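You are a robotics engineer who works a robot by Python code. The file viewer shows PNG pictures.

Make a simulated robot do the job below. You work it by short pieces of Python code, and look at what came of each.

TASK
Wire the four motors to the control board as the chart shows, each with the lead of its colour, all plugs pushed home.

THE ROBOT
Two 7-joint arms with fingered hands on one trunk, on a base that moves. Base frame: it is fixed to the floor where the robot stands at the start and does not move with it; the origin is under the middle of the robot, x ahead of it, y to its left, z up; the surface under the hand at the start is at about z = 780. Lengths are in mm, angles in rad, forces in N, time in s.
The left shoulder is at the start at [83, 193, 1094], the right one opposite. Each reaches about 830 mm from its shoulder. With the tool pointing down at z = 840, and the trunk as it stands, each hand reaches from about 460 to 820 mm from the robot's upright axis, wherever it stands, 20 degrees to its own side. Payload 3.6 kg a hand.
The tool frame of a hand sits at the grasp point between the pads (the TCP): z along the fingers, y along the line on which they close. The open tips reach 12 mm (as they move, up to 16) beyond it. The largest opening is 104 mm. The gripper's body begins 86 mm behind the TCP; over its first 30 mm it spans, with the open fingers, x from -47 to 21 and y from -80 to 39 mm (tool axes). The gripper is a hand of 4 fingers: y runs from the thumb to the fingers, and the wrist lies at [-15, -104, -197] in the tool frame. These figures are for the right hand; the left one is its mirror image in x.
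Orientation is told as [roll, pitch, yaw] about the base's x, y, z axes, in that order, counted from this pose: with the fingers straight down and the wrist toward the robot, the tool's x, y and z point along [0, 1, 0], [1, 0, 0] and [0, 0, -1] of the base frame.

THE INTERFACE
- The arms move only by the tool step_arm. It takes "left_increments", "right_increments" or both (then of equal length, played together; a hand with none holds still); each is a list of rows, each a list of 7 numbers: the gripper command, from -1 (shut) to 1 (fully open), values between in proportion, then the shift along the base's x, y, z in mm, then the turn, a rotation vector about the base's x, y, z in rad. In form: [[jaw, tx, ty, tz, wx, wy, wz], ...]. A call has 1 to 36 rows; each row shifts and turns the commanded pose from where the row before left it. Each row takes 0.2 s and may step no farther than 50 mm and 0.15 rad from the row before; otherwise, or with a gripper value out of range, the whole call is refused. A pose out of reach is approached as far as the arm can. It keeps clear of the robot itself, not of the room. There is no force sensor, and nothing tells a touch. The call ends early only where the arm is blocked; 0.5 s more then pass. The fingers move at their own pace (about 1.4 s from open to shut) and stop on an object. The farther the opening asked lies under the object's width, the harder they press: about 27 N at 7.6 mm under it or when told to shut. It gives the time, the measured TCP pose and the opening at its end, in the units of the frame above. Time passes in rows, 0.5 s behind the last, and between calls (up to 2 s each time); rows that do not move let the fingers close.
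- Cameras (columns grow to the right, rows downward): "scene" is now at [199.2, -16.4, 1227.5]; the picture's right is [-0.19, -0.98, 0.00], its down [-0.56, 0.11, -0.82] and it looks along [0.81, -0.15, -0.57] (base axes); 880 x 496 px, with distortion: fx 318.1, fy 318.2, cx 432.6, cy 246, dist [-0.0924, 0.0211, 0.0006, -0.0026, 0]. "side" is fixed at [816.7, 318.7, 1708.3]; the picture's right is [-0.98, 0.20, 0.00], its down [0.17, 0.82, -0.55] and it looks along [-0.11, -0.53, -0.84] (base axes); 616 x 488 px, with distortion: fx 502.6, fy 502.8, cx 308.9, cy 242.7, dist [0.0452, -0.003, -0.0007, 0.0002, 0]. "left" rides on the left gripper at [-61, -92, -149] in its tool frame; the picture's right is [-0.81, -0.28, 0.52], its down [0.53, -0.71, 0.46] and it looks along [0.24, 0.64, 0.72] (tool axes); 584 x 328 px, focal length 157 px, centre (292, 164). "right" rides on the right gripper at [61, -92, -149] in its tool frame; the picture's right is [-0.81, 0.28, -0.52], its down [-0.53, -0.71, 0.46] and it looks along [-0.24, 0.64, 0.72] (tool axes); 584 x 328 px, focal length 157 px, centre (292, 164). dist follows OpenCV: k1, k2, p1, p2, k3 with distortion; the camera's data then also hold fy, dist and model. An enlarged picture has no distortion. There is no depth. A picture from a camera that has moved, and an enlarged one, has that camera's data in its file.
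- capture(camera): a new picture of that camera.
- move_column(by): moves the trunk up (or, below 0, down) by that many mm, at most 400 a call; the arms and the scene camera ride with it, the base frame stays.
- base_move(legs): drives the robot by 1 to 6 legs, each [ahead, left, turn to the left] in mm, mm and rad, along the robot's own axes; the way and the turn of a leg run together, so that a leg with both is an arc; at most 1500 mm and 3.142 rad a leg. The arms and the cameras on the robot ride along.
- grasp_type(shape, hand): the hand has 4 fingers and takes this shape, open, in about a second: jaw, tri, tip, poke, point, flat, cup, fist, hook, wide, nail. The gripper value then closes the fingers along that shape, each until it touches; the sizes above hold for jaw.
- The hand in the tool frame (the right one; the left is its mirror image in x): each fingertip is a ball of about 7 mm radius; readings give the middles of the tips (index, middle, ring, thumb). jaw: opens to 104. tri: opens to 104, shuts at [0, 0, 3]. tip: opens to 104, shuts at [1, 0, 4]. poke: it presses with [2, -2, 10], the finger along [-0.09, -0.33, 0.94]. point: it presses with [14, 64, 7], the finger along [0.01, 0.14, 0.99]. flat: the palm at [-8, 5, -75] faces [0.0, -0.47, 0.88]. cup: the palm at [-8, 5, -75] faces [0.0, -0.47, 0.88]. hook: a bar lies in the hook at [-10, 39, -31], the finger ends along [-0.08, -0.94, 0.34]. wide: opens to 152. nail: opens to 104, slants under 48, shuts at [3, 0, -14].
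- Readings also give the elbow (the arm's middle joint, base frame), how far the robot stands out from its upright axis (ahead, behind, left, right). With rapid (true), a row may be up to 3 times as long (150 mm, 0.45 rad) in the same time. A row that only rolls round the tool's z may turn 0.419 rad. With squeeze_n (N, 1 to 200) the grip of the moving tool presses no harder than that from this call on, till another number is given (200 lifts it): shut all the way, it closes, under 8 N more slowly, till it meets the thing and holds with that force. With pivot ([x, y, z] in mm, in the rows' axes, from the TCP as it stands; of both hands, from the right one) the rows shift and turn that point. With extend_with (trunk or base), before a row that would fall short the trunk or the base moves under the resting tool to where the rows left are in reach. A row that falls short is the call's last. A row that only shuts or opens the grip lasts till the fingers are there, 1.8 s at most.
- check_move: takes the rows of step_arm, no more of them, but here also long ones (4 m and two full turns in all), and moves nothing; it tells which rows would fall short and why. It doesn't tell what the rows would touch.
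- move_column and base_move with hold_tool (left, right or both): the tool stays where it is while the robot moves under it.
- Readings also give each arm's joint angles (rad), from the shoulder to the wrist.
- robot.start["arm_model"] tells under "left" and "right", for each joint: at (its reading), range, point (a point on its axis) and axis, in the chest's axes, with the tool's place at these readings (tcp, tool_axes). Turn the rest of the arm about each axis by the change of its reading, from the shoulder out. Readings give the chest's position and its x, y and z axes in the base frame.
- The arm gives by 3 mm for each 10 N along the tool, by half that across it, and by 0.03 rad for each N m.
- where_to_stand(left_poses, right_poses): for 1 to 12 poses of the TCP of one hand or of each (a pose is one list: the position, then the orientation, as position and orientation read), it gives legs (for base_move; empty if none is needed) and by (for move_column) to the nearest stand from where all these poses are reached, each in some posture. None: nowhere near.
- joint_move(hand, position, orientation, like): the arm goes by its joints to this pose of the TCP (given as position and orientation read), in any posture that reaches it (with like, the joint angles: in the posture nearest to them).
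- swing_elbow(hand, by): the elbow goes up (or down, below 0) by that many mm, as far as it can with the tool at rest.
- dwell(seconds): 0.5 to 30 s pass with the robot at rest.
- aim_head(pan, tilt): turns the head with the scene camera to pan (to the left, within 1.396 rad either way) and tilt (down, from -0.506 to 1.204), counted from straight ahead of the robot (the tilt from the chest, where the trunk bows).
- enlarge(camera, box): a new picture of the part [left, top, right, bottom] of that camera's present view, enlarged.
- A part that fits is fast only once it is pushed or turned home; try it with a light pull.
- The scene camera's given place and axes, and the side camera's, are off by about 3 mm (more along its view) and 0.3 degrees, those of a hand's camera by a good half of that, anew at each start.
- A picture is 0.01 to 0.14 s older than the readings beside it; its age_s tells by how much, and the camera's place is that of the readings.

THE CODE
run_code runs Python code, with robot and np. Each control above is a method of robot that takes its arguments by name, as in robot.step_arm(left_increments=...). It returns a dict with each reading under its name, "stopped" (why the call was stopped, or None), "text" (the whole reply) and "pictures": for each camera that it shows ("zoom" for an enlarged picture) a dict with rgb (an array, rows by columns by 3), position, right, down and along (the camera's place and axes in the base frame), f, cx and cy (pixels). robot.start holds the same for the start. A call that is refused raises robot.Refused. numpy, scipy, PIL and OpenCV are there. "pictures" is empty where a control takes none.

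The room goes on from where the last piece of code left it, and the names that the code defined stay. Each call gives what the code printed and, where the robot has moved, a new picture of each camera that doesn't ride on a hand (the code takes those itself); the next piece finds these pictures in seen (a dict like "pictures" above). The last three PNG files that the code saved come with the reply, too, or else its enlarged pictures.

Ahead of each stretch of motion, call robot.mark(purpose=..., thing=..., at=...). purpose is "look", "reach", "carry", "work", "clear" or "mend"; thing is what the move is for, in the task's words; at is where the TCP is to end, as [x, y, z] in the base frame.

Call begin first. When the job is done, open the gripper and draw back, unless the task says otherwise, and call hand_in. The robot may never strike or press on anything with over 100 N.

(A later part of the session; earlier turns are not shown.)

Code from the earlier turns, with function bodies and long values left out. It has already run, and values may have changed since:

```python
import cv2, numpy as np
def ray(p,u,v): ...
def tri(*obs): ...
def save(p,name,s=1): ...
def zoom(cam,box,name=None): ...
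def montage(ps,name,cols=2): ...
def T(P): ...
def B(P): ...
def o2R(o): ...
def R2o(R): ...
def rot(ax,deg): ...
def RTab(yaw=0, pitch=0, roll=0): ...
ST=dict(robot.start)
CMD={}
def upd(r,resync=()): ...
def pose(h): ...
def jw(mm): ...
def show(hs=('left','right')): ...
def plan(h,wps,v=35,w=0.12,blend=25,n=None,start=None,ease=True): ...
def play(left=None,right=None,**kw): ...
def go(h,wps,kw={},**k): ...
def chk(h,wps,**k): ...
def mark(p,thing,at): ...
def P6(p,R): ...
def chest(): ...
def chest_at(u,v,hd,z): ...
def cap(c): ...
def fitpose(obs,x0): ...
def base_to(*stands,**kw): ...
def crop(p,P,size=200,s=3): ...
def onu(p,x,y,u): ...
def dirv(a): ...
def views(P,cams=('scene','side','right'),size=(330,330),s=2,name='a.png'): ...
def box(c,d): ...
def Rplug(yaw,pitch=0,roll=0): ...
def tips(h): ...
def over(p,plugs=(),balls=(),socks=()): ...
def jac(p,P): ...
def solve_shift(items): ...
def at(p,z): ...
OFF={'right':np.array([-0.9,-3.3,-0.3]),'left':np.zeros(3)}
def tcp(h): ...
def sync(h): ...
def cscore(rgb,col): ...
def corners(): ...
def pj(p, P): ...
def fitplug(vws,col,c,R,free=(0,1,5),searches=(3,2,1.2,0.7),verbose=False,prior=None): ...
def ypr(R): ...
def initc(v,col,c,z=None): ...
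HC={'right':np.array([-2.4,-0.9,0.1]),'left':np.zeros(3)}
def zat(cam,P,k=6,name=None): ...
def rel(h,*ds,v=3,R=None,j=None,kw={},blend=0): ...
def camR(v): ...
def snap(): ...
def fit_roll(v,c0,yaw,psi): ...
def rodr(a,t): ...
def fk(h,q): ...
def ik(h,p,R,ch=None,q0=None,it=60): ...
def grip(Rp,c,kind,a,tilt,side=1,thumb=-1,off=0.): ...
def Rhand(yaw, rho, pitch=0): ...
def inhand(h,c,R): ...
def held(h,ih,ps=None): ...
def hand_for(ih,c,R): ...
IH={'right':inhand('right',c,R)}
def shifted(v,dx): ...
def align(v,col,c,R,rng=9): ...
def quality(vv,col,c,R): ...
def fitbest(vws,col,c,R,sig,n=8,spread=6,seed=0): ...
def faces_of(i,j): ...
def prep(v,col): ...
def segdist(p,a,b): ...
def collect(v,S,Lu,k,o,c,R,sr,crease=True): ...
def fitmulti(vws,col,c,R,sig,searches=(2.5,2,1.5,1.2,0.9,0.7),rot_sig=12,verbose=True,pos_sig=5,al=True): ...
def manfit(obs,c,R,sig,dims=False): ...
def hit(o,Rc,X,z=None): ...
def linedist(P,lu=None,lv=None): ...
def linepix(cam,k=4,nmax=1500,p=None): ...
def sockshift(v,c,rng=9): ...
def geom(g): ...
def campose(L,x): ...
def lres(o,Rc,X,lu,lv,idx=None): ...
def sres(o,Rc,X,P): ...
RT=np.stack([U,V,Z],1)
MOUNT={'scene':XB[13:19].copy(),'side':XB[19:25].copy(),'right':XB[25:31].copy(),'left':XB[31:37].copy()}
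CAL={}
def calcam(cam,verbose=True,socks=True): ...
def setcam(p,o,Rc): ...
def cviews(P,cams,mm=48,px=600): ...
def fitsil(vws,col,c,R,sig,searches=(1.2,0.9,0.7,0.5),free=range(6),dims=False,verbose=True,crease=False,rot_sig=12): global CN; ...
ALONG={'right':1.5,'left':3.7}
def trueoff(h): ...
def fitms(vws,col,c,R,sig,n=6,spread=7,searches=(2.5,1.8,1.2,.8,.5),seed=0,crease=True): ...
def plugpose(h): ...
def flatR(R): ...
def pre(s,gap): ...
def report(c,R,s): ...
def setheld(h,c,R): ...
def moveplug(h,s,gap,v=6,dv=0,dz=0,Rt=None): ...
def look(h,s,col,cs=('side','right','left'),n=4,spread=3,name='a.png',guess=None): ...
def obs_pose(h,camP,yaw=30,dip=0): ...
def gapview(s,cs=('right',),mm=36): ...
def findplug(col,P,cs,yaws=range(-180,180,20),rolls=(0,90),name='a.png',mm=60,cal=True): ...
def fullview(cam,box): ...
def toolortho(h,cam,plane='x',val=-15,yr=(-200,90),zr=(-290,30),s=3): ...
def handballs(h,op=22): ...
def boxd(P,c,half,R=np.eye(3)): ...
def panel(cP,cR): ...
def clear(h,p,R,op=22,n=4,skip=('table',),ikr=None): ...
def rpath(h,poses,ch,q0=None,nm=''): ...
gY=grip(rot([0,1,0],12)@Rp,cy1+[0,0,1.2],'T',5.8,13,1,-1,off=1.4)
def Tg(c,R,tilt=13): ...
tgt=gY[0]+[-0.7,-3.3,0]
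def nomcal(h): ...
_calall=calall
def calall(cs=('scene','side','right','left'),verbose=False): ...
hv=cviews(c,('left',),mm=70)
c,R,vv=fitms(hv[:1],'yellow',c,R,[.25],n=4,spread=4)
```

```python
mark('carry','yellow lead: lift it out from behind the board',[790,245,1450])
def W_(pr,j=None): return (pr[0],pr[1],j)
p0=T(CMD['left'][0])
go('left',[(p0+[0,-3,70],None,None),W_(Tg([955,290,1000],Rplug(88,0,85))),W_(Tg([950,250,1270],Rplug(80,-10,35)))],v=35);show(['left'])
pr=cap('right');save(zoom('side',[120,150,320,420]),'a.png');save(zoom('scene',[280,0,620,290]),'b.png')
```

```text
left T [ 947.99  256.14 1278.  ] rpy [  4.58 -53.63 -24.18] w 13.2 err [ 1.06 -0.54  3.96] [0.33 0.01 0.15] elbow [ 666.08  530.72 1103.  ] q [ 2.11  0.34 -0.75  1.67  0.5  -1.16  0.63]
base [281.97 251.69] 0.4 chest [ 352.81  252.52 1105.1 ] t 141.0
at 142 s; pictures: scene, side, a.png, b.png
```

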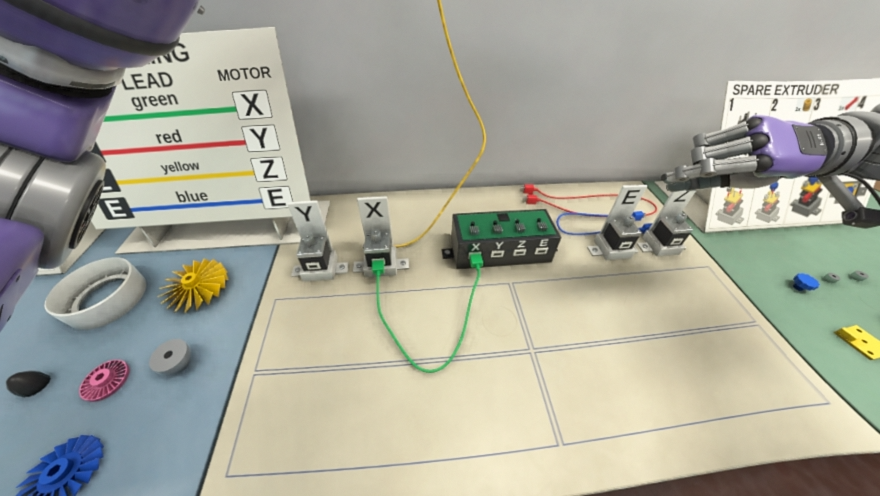

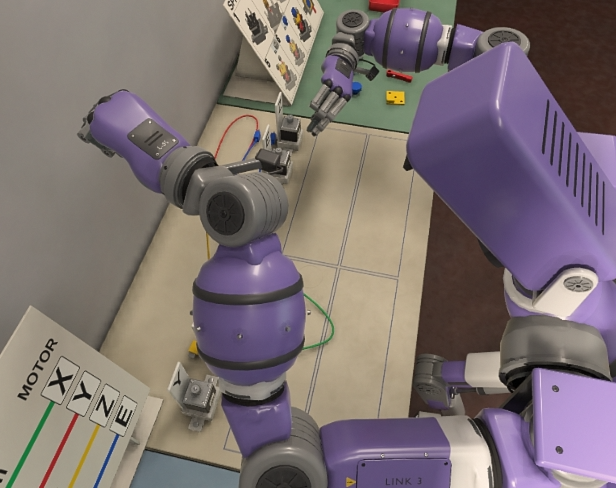

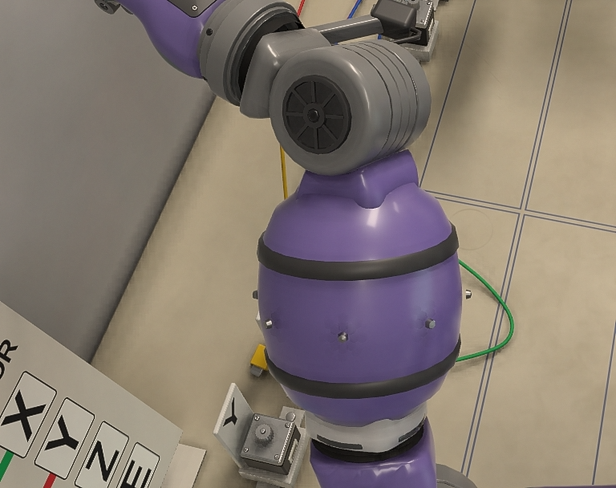

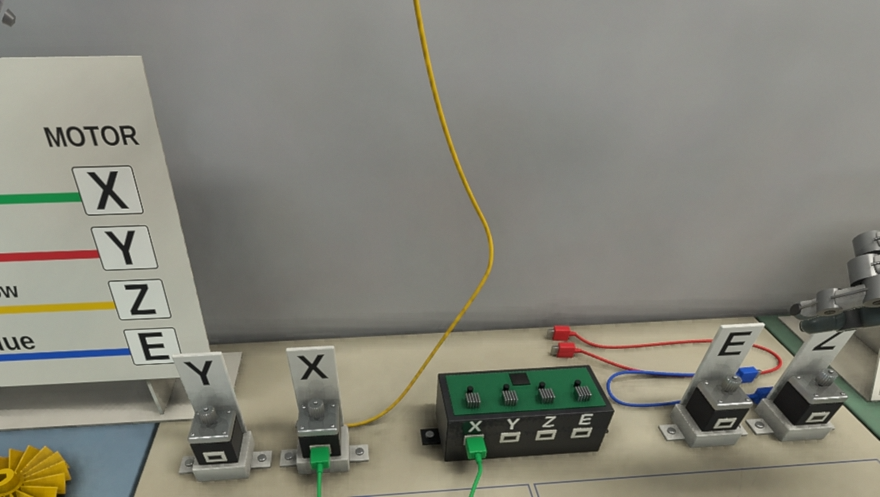

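```python
go('left',[W_(Tg([945,238,1440],Rplug(75,-15,0)))],v=30);show(['left'])
save(zoom('scene',[280,0,620,290]),'b.png');save(cap('right'),'a.png')
```

```text
left T [ 942.84  245.62 1445.3 ] rpy [  77.69  -74.94 -105.66] w 12.6 err [1.11 0.09 3.58] [ 0.01 -0.19  0.01] elbow [ 667.39  527.79 1140.  ] q [ 2.23  0.32 -0.73  1.4   0.55 -0.43  0.37]
base [281.97 251.69] 0.4 chest [ 352.4   252.22 1103.5 ] t 145.4
at 146 s; pictures: scene, side, b.png, a.png
```

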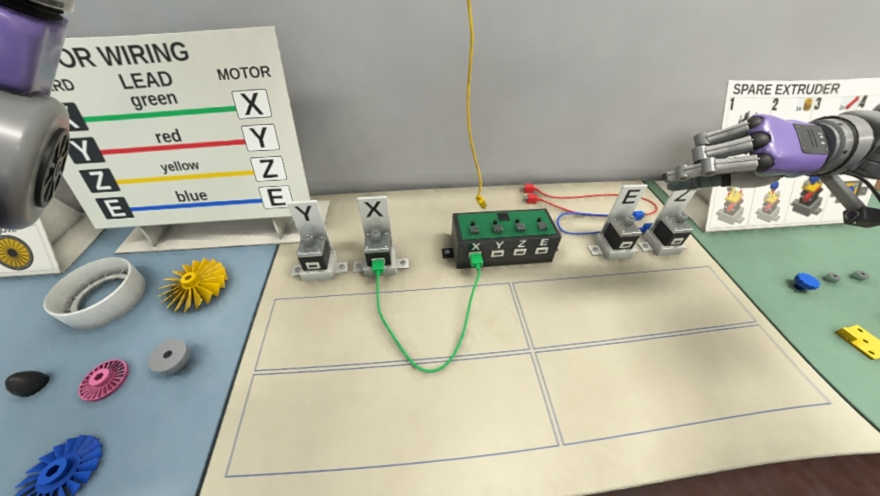

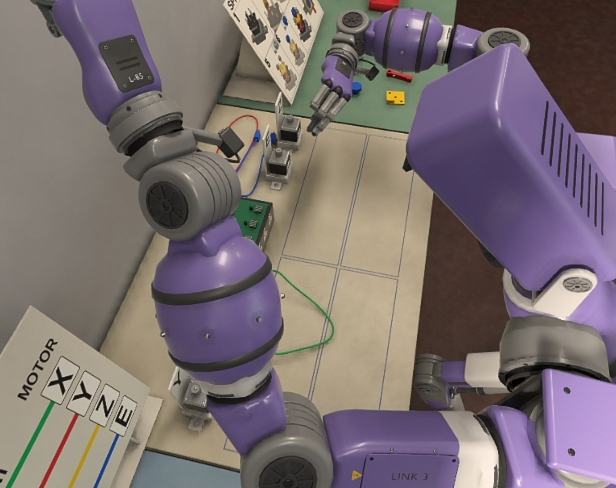

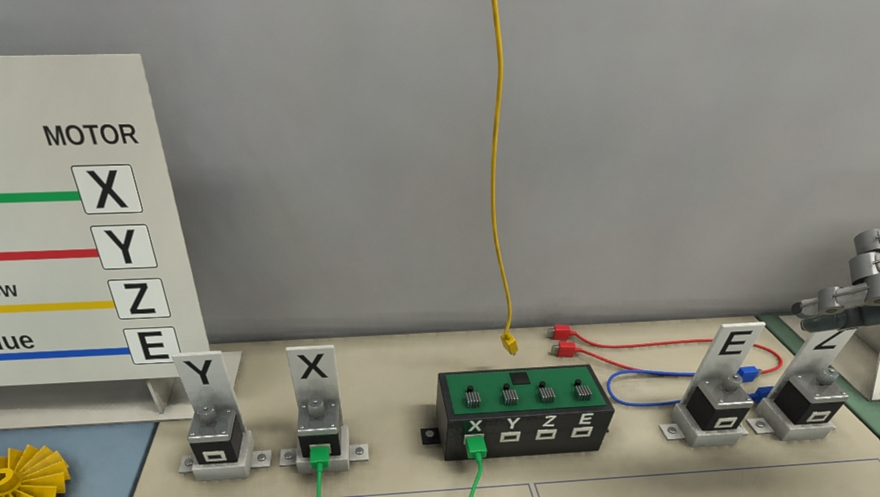

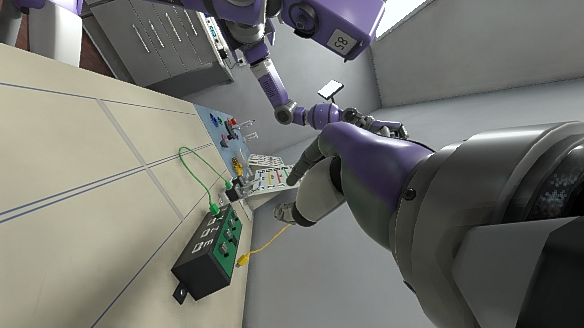

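```python
calall(('scene','right'))
sc=setcam(cap('scene'),*CAL['scene'][:2]);rc=setcam(cap('right'),*CAL['right'][:2])
def blob(p,col,near,r=60,k=3):
    m=(cscore(p['rgb'],col)>0.4).astype(np.uint8);d=cv2.distanceTransform(m,cv2.DIST_L2,3);d=cv2.GaussianBlur(d,(0,0),1.5)
    yy,xx=np.mgrid[:m.shape[0],:m.shape[1]];d[(xx-near[0])**2+(yy-near[1])**2>r*r]=0;i=np.unravel_index(d.argmax(),d.shape);return i[1],i[0]
a=blob(sc,'yellow',(480,202));b=blob(rc,'yellow',(243,260));X,e=tri((sc,*a),(rc,*b));print(a,b,T(X),e,ST['time_s'],tcp('left'))
```

```text
(np.int64(440), np.int64(213)) (np.int64(242), np.int64(232)) [950.09 192.46 824.21] [2.0395391146458004, 2.0395391146459567] 145.4 [ 941.93  243.51 1444.42]
at 152 s; pictures: 2173_zoom.png, 2175_zoom.png, 2177_zoom.png
```

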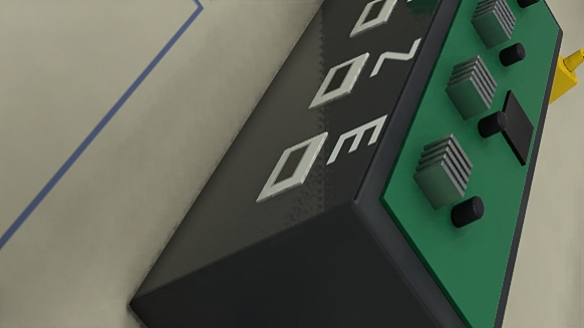

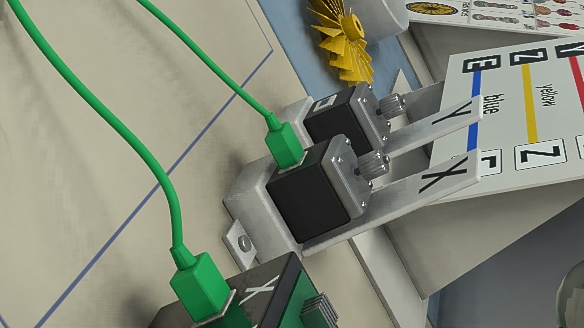

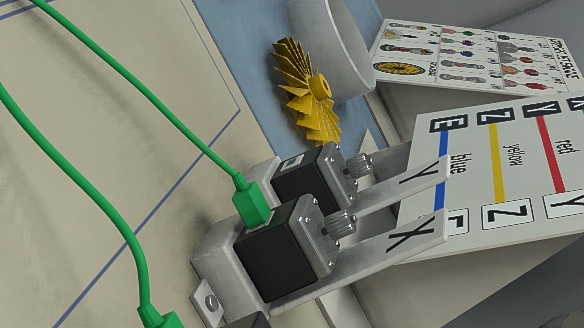

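```python
for i in range(6):
    r=robot.capture(camera='scene');p=setcam(r['pictures']['scene'],*CAL['scene'][:2]);a=blob(p,'yellow',(440,210),70)
    o,d=ray(p,*a);o=T(o);d=T(d);print(r.get('time_s'),(o+d*(945-o[0])/d[0]).round())
rpath('left',[Tg([935,238,1515],Rplug(75,-18,-8)),Tg([790,238,1515],Rplug(70,-18,-8))],chest())
```

```text
None [945. 193. 826.]
None [945. 193. 826.]
None [945. 193. 826.]
None [945. 193. 826.]
None [945. 193. 826.]
None [945. 193. 826.]
 0 [ 932.  246. 1516.] err 0.0 marg 0.58 [ 2.38  0.27 -0.73  1.17  0.96 -0.28 -0.08] elb [ 660.  510. 1186.] wr [ 790.  383. 1411.] [(143, 'wall'), (256, 'chart')]
 1 [ 787.  246. 1516.] err 0.0 marg 0.69 [ 2.26  0.29 -0.46  1.73  0.69 -0.71  0.22] elb [ 666.  524. 1152.] wr [ 658.  395. 1411.] [(287, 'wall'), (311, 'chart')]
at 152 s; pictures: none, as the robot has not moved
```

```python
mark('carry','yellow lead to the board',[720,-77,940])
go('left',[W_(Tg([915,255,1480],Rplug(73,-15,0))),W_(Tg([780,255,1480],Rplug(68,-15,0)))],n=16,blend=40)
base_to((216,-90,0));show()
save(zoom('scene',[280,0,620,340]),'b.png')
```

```text
left T [ 708.36  -89.12 1484.7 ] rpy [  76.78  -75.23 -112.36] w 13.2 err [0. 0. 0.] [0. 0. 0.] elbow [ 578.68  233.56 1166.  ] q [ 2.32  0.5  -0.62  1.86  0.69 -0.78  0.55]
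right T [ 691.76 -431.6  1009.  ] rpy [-42.74 -35.18 115.1 ] w 24.1 err [0. 0. 0.] [0. 0. 0.] elbow [ 371.92 -590.14 1093.  ] q [ 2.1   1.42 -1.57  1.35 -0.13  1.5   0.94]
base [217.53 -93.58] -0.46 chest [ 283.58  -93.04 1104.5 ] t 158.9
at 159 s; pictures: scene, side, b.png
```

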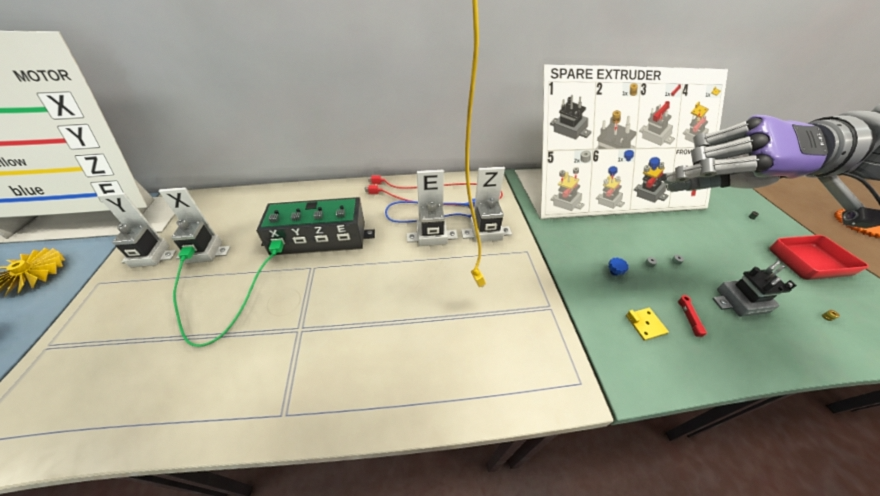

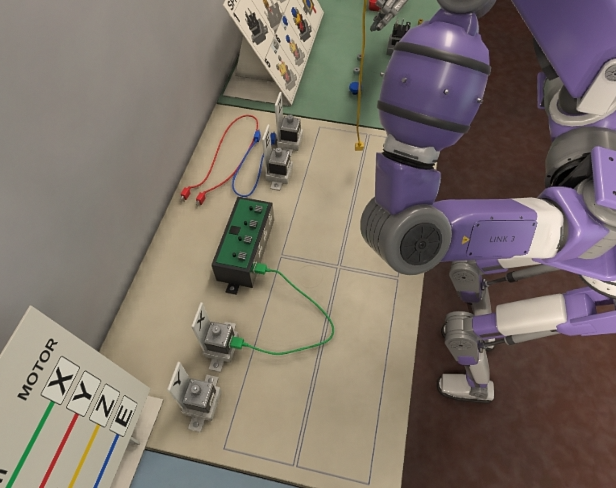

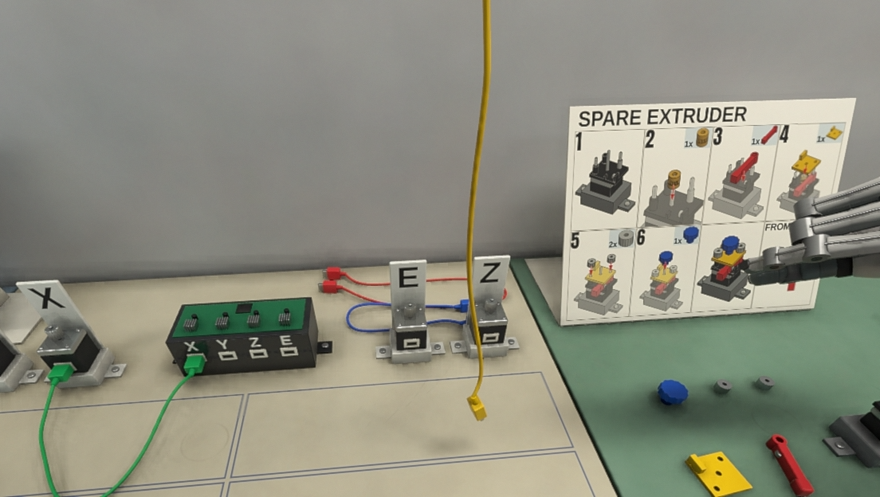

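```python
calall(('side','scene','right'))
sc=setcam(cap('scene'),*CAL['scene'][:2]);sd=setcam(cap('side'),*CAL['side'][:2])
a=blob(sc,'yellow',(470,275),50);b=blob(sd,'yellow',(359,150),25);X,e=tri((sc,*a),(sd,*b));X=T(X);print(X,e,tcp('left'))
hv=cviews(X,('side','scene','right'),mm=80);montage(hv,'a.png',3)
```

```text
[ 708.7  -135.94  863.37] [0.4567792972368006, 0.456779297236659] [ 707.44  -91.23 1483.82]
at 164 s; pictures: a.png
```

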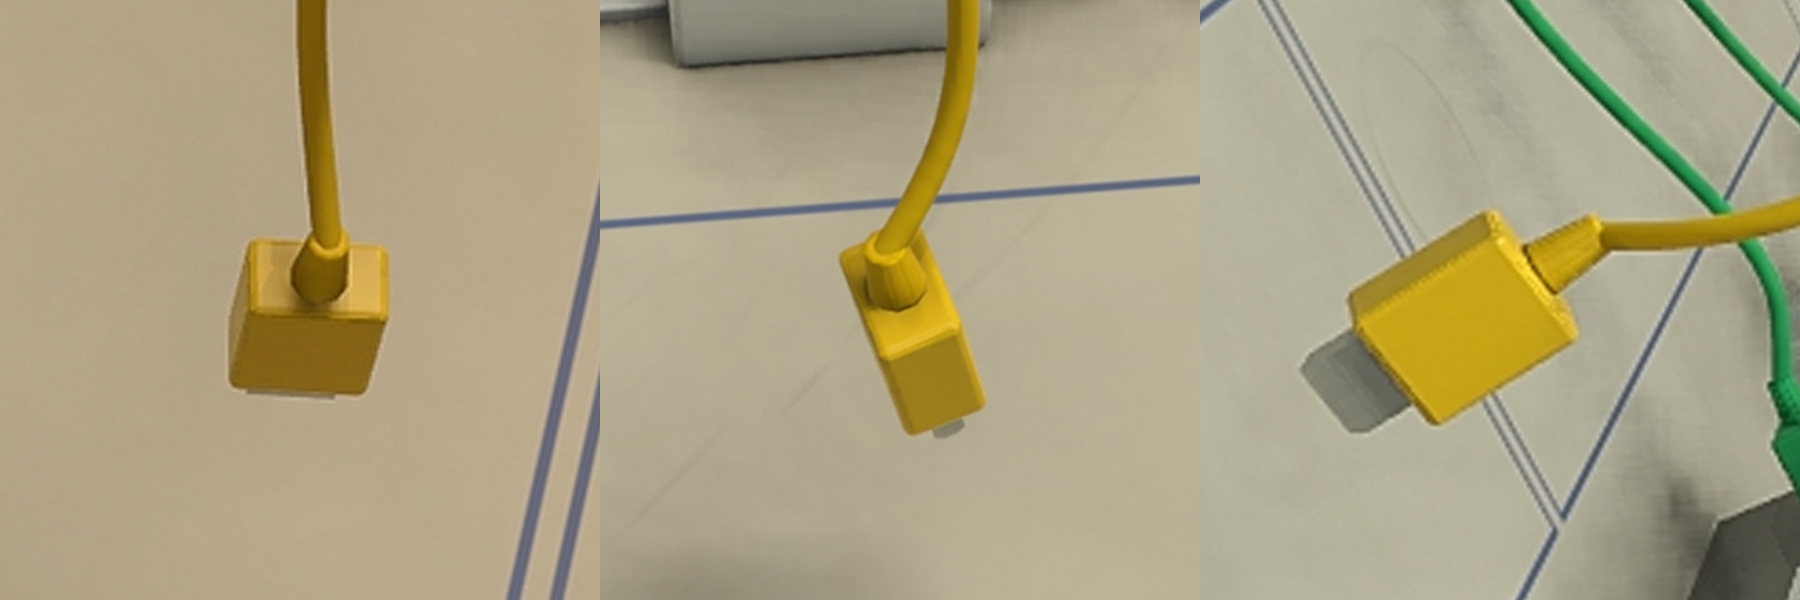

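```python
HP=np.array([715,0,940.]);Rh=Rplug(25,0,35)
ps=[Tg([765,-180,1425],Rplug(68,-15,0)),Tg([735,-110,1310],Rplug(62,-12,5)),Tg([690,0,1130],Rplug(45,-6,20)),Tg(HP,Rh)]
q=rpath('left',ps,chest())
go('left',[W_(ps[0])],n=9);go('left',[W_(p_) for p_ in ps[1:]],v=28,blend=40);show()
save(zoom('scene',[230,80,620,420]),'b.png')
```

```text
0 [ 763. -172. 1427.] err 0.0 marg 0.68 [ 2.16  0.28 -0.7   1.79  0.35 -0.71  0.61] elb [ 607.  165. 1121.] wr [ 619.  -23. 1341.] [(314, 'wall'), (353, 'board')]
 1 [ 734. -102. 1312.] err 0.0 marg 0.33 [ 1.81  0.57 -0.59  2.18  0.44 -0.65  0.68] elb [ 566.  253. 1027.] wr [ 595.   58. 1238.] [(301, 'board'), (319, 'motX')]
 2 [ 691.    8. 1132.] err 0.0 marg 0.22 [ 1.51  1.39 -0.84  2.29  0.8   0.19  0.76] elb [ 378.  402. 1063.] wr [ 584.  203. 1105.] [(287, 'board'), (304, 'labE')]
 3 [719.   7. 943.] err 0.0 marg 0.72 [ 1.56  1.15 -1.24  1.79 -0.02  0.71  1.41] elb [ 437.  371. 1017.] wr [682. 226. 966.] [(132, 'board'), (144, 'motX')]
left T [718.26   7.46 941.4 ] rpy [-12.72 -54.89 -65.26] w 12.9 err [-1.01  0.85 -1.53] [ 0.17 -0.1  -0.03] elbow [ 443.72  372.98 1036.  ] q [ 1.71  1.16 -1.44  1.79  0.11  0.71  1.29]
right T [ 692.09 -430.14 1009.3 ] rpy [-42.69 -35.18 115.16] w 24.1 err [0.33 1.46 0.3 ] [-0.02  0.04  0.09] elbow [ 371.92 -590.14 1093.  ] q [ 2.1   1.42 -1.57  1.35 -0.13  1.5   0.93]
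base [217.55 -93.13] -0.46 chest [ 283.46  -92.55 1105.8 ] t 171.5
at 172 s; pictures: scene, side, b.png
```

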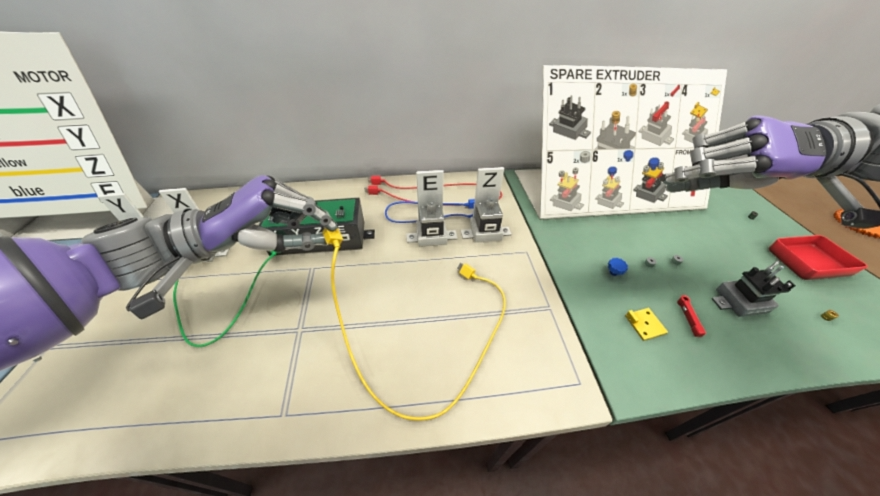

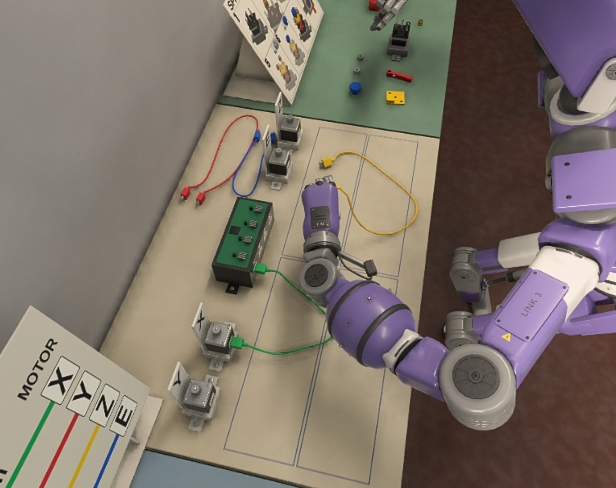

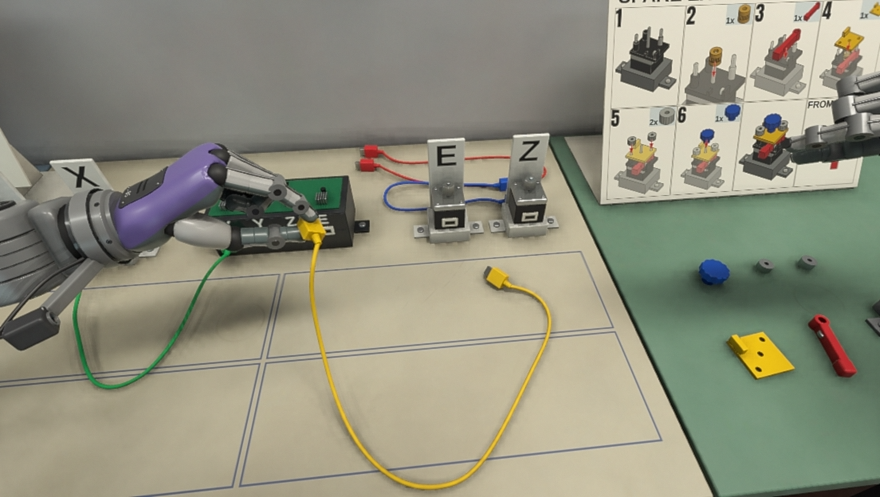

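```python
calall();c,R=plugpose('left');print(c,ypr(R),OFF)
hv=cviews(c,('scene','left','right'),mm=56)
c,R,vv=fitms(hv,'yellow',c,R,[.25]*3,n=5,spread=6)
montage([over(v,[(c,R)],balls=tips('left')[[0,3]]+OFF['left']) for v in vv],'a.png',3);print((tips('left')[[0,3]]+OFF['left']-c)@R)
IH['left']=inhand('left',c-OFF['left'],R);cH,RH=c,R
gi=grip(R,c,'W',-3,42,1,-1,off=-1.2);zt=(RT.T@gi[1])[:,2]
gz=grip(np.eye(3),pre('bZ',0),'W',-3,42,1,-1,off=-1.2)
sync('right')
chk('right',[(gi[0]-45*zt,gi[1],None),(gi[0],None,None),(gz[0],gz[1],None)]);
rpath('right',[(gi[0]-45*zt,gi[1]),gi,gz],chest())
```

```text
[713.06   2.27 936.76] [21.81 -3.76 30.49] {'right': array([-0.88,  2.05,  0.06]), 'left': array([ 0.07, -0.07, -2.27])}
79.75 [32.   23.25 24.5 ] [715.19   2.47 936.21] [24.95 -6.85 37.37]
79.5 [31.25 23.25 25.  ] [715.2    2.48 936.2 ] [25.05 -6.86 37.55]
79.5 [31.25 23.25 25.  ] [715.21   2.48 936.2 ] [25.05 -6.86 37.56]
[[  3.13   2.3   10.65]
 [  2.16   2.11 -11.16]]
right hand would fall short: row 5 (row 5: the arm would meet the other arm; short by 18.0 mm and 0.087 rad; the last pose is in reach with the trunk moved by -50.0 mm; with extend_with the robot looks for a place from which the rows are in reach)
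right fingertips at the last pose, as now bent (base frame): [[781.0, -261.0, 815.0], [745.0, -271.0, 859.0], [750.0, -277.0, 876.0], [763.0, -298.0, 815.0]]
 0 [689. -33. 960.] err 0.0 marg 0.47 [ 1.84  0.86 -1.5   2.05 -0.22  0.25  0.86] elb [ 514. -503. 1028.] wr [ 649. -248. 1006.] [(163, 'board'), (176, 'motE')]
 1 [710.  -1. 937.] err 0.0 marg 0.6 [ 1.73  0.72 -1.41  1.91 -0.46  0.27  1.02] elb [ 532. -470.  996.] wr [ 670. -216.  983.] [(128, 'board'), (156, 'motZ')]
 2 [815.  64. 817.] err 0.0 marg 0.57 [ 1.82  0.17 -1.53  1.49  0.67 -0.73 -0.24] elb [ 595. -312.  995.] wr [694. -41. 974.] [(12, 'board'), (136, 'motE')]
at 172 s; pictures: scene, side, a.png
```

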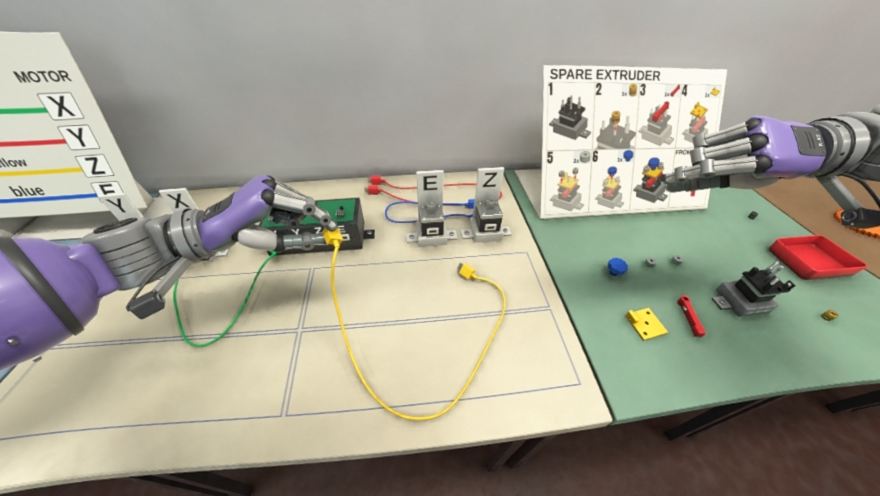

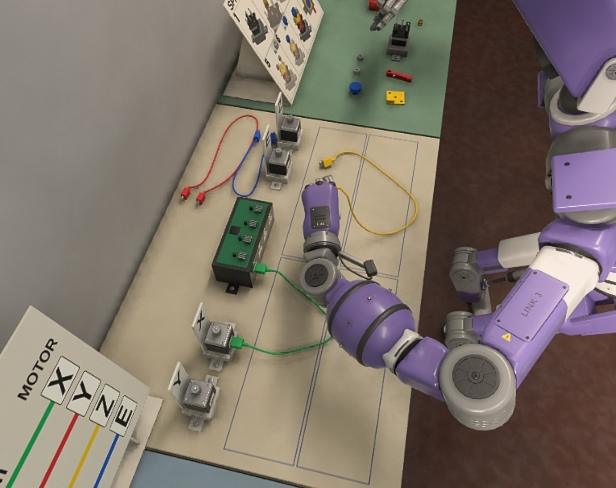

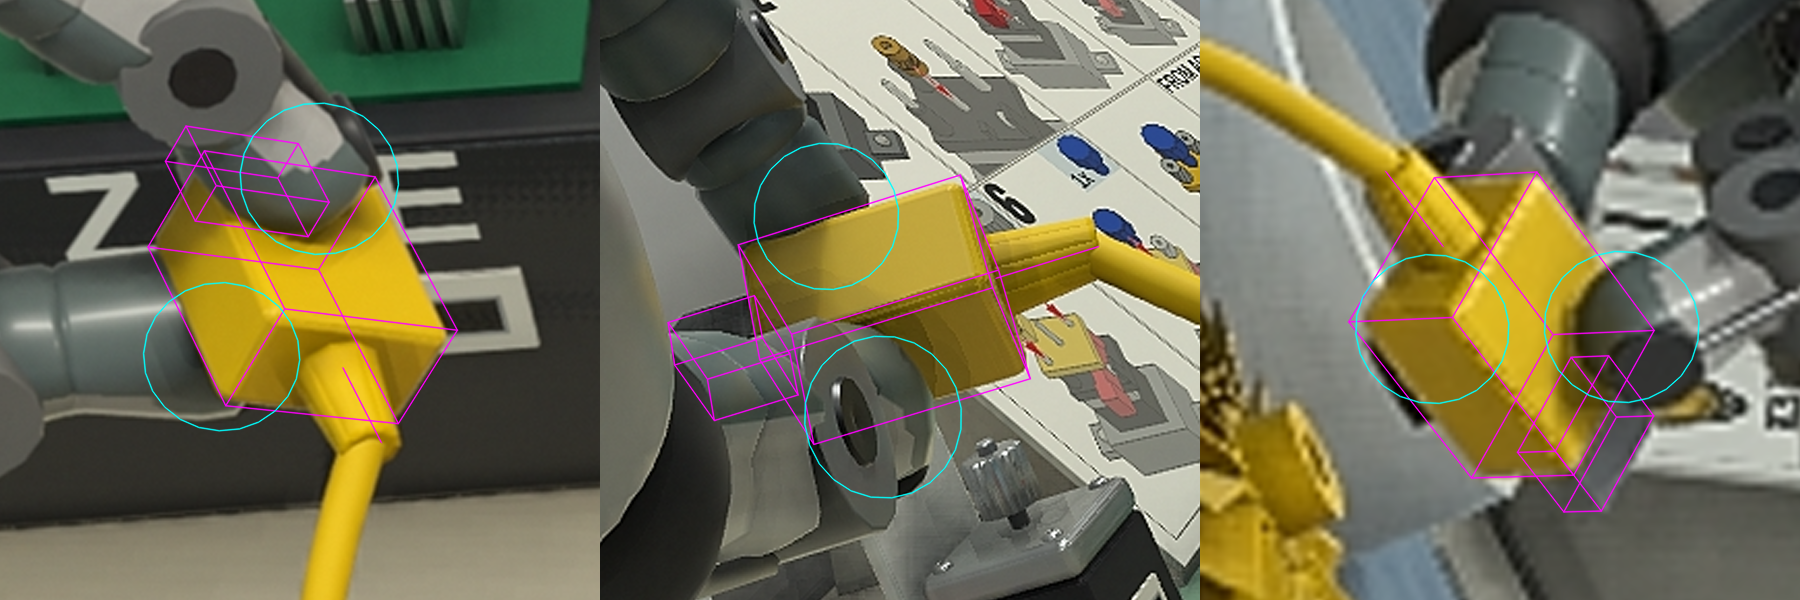

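```python
def fingerballs(h,p,R,op):
    b=handballs(h,op);return np.array(p)+b[:,:3]@(RT.T@R).T,b[:,3]
def handgap(h1,ps1,op1,h2,ps2,op2):
    P,r=fingerballs(h1,*ps1,op1);Q,s=fingerballs(h2,*ps2,op2);D=np.linalg.norm(P[:,None]-Q[None],axis=2)-r[:,None]-s[None];i,j=np.unravel_index(D.argmin(),D.shape);return round(D.min(),1),int(i),int(j)
Lp=(tcp('left'),pose('left')[1]);print('hand dir in plug frame',-(RT.T@Lp[1])[:,2]@RH,(Lp[0]-cH)@RH)
for a,t in((-3,42),(-4.5,42),(-4.5,48),(-5.5,45)):
    g=grip(RH,cH,'W',a,t,1,-1,off=-1.2);print(a,t,[handgap('left',Lp,8,'right',g,op) for op in(28,14)])
g0=grip(RH,cH,'T',5.8,15,1,-1,off=1.4);print('nominal',[handgap('left',g0,8,'right',grip(RH,cH,'W',-3,42,1,-1,off=-1.2),op) for op in(28,14)])
```

```text
hand dir in plug frame [ 0.29  0.96 -0.06] [ 5.23  3.9  -0.06]
-3 42 [(np.float64(3.0), 14, 0), (np.float64(-0.5), 13, 0)]
-4.5 42 [(np.float64(3.8), 14, 0), (np.float64(0.2), 13, 0)]
-4.5 48 [(np.float64(3.8), 14, 0), (np.float64(0.2), 13, 0)]
-5.5 45 [(np.float64(4.3), 14, 0), (np.float64(0.8), 13, 0)]
nominal [(np.float64(3.4), 14, 0), (np.float64(0.2), 13, 0)]
at 172 s; pictures: none, as the robot has not moved
```

```python
gi=grip(RH,cH,'W',-3.5,42,1,-1,off=-1.2);zt=(RT.T@gi[1])[:,2]
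mark('reach','yellow plug: take it over by its narrow sides',gi[0])
go('right',[(gi[0]-80*zt,gi[1],jw(28)),(gi[0]-25*zt,None,None)],v=35,kw=dict(squeeze_n=200));show()
def lookH(col,c,R,cs=('scene','left','right'),hs=('left','right'),n=3,spread=3):
    calall(cs);hv=cviews(c,cs,mm=64)
    c,R,vv=fitms(hv,col,c,R,[.25]*len(cs),n=n,spread=spread)
    bl=np.vstack([tips(h)[[0,3]]+OFF[h] for h in hs]);montage([over(v,[(c,R)],balls=bl) for v in vv],'a.png',len(cs))
    for h in hs: print(h,'tips in plug frame',((tips(h)[[0,3]]+OFF[h]-c)@R).round(1).tolist(),'tcp',((tcp(h)-c)@R).round(1),'OFF',OFF[h].round(1))
    return c,R
cH,RH=lookH('yellow',cH,RH)
```

```text
left T [718.31   7.59 941.7 ] rpy [-12.61 -54.89 -65.26] w 12.7 err [-0.96  0.99 -1.23] [ 0.2  -0.16  0.06] elbow [ 444.19  374.4  1035.5 ] q [ 1.72  1.17 -1.44  1.8   0.11  0.71  1.3 ]
right T [698.25 -21.99 949.6 ] rpy [-50.36 -37.01 120.03] w 24.1 err [ 0.12 -3.01  0.17] [-0.13  0.14  0.02] elbow [ 524.26 -490.38 1027.6 ] q [ 1.87  0.81 -1.55  2.   -0.1   0.25  0.74]
base [217.59 -93.22] -0.46 chest [ 283.69  -92.56 1103.4 ] t 175.5
71.5 [12.5  33.25 25.75] [714.78   2.21 936.76] [24.11 -6.1  33.88]
70.75 [11.75 33.25 25.75] [714.78   2.21 936.76] [24.18 -6.1  33.87]
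70.25 [11.75 32.75 25.75] [714.78   2.21 936.76] [24.13 -6.1  33.88]
left tips in plug frame [[3.7, 1.7, 10.4], [2.7, 2.8, -11.3]] tcp [ 5.7  4.  -0.1] OFF [ 0.1 -0.  -2.2]
right tips in plug frame [[-21.9, 16.1, 18.1], [-22.2, -24.5, 16.5]] tcp [-24.5  -3.8  20. ] OFF [-1.3  0.6 -1. ]
at 175 s; pictures: scene, side, a.png
```

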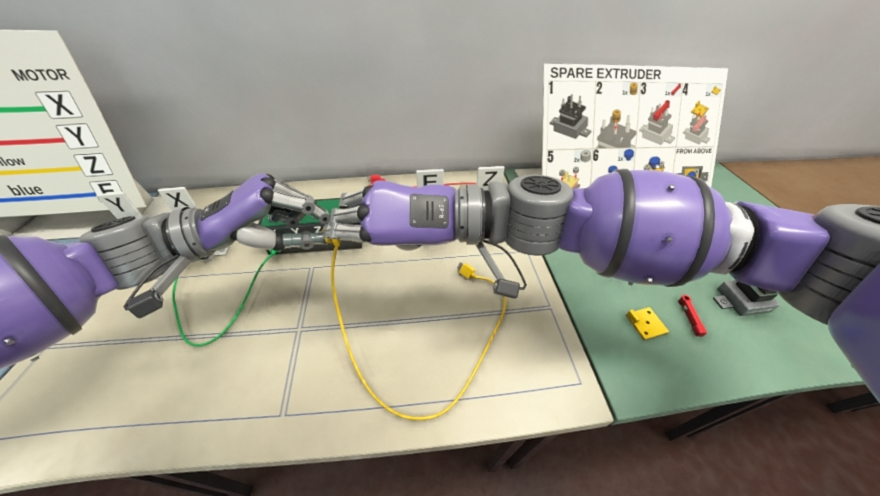

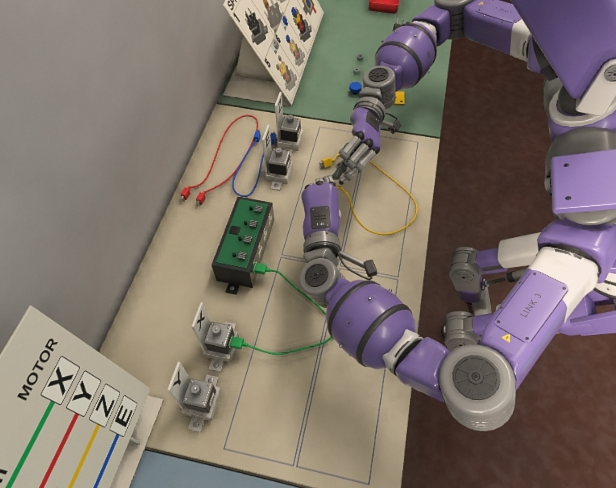

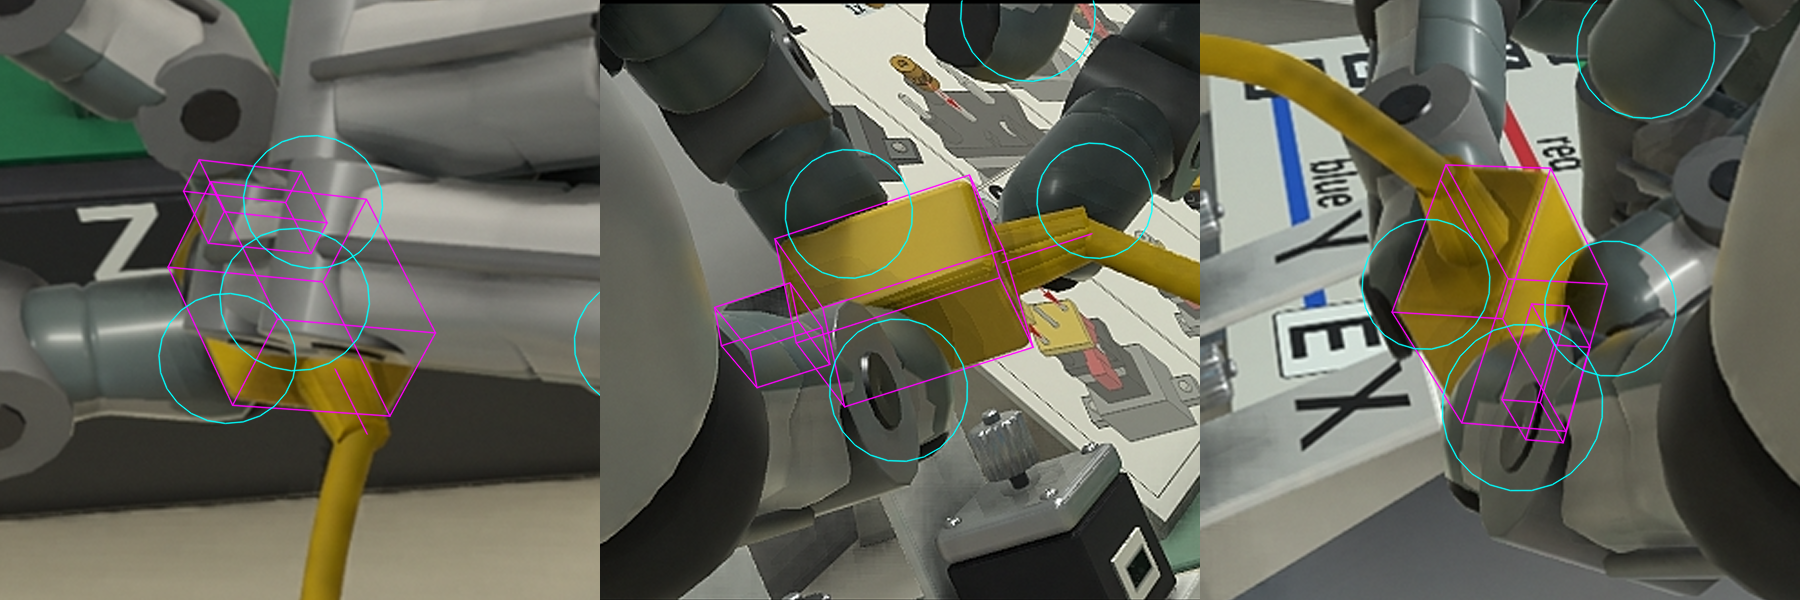

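```python
gi=grip(RH,cH,'W',-3.5,42,1,-1,off=-1.2);zt=(RT.T@gi[1])[:,2]
def corr(h): return T(CMD[h][0])-tcp(h)
d=corr('right');go('right',[(gi[0]-16*zt+d,gi[1],None),(gi[0]+d,None,None)],v=8,blend=4);show(['right'])
cH,RH=lookH('yellow',cH,RH)
```

```text
right T [712.5    0.49 938.8 ] rpy [-49.39 -33.58 118.2 ] w 24.1 err [ 1.8  -0.8   0.46] [-0.05 -0.08 -0.02] elbow [ 544.37 -472.17 1040.  ] q [ 1.94  0.72 -1.62  1.95 -0.12  0.17  0.77]
base [217.59 -93.22] -0.46 chest [ 283.69  -92.56 1103.4 ] t 177.0
47.5 [ 2.5 18.  27. ] [714.75   1.88 936.5 ] [25.99 -4.94 33.53]
46.75 [ 2.5  18.   26.25] [714.76   1.89 936.5 ] [26.02 -4.94 33.54]
46.75 [ 2.5  18.   26.25] [714.76   1.89 936.5 ] [26.   -4.95 33.54]
left tips in plug frame [[3.3, 1.9, 10.8], [3.1, 3.1, -11.0]] tcp [5.8 4.2 0.3] OFF [-0.1 -0.2 -2.1]
right tips in plug frame [[0.0, 21.2, -1.7], [-1.7, -19.3, -0.9]] tcp [-3.4  1.6  1.2] OFF [-1.2  0.4 -0.7]
at 177 s; pictures: scene, side, a.png
```

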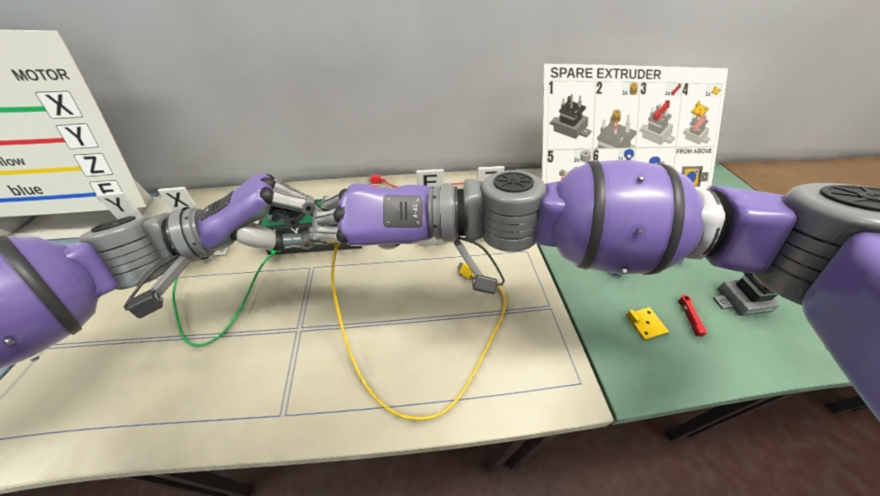

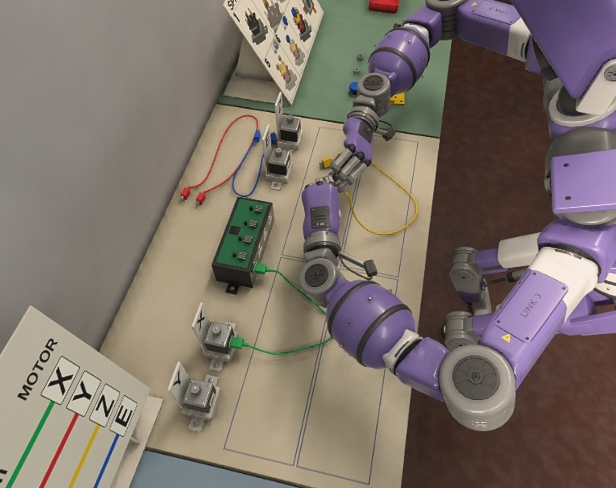

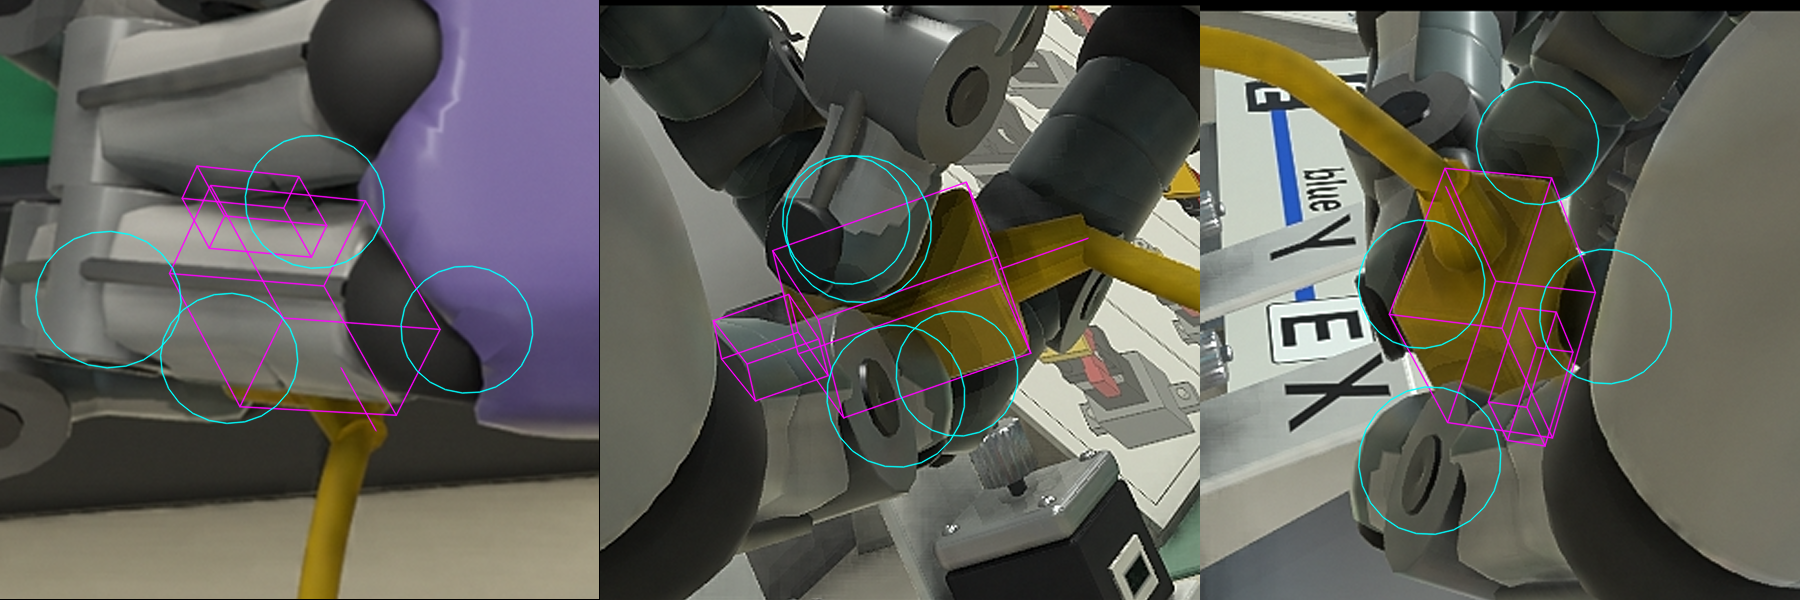

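```python
rel('right',RH@np.array([-2.5,-0.9,0.2]),v=3,j=jw(24))
play(right=[[-1,0,0,0,0,0,0]],squeeze_n=200);show()
cH,RH=lookH('yellow',cH,RH,cs=('left','right'))
```

```text
left T [718.22   7.55 941.8 ] rpy [-12.61 -54.89 -65.26] w 12.8 err [-1.05  0.95 -1.13] [ 0.2  -0.16  0.06] elbow [ 444.19  374.4  1035.5 ] q [ 1.72  1.17 -1.44  1.8   0.11  0.71  1.3 ]
right T [710.81  -3.33 940.3 ] rpy [-49.39 -33.58 118.2 ] w 11.0 err [ 1.95 -2.77  2.5 ] [-0.05 -0.08 -0.02] elbow [ 546.48 -470.03 1035.3 ] q [ 1.94  0.73 -1.62  1.95 -0.12  0.18  0.77]
base [217.55 -93.13] -0.46 chest [ 283.65  -92.46 1103.4 ] t 178.9
44.0 [19.5 24.5] [714.2    1.92 936.76] [25.09 -3.71 32.32]
44.0 [19.5 24.5] [714.19   1.92 936.76] [25.09 -3.74 32.33]
44.0 [19.5 24.5] [714.2    1.92 936.76] [25.09 -3.71 32.32]
left tips in plug frame [[3.6, 1.6, 10.9], [3.6, 3.3, -10.9]] tcp [6.1 4.2 0.4] OFF [-0.  -0.1 -2. ]
right tips in plug frame [[-3.9, 13.8, 0.4], [-4.1, -13.3, 1.1]] tcp [-6.8  0.6  3.4] OFF [-2.4  1.1 -0.8]
at 179 s; pictures: scene, side, a.png
```

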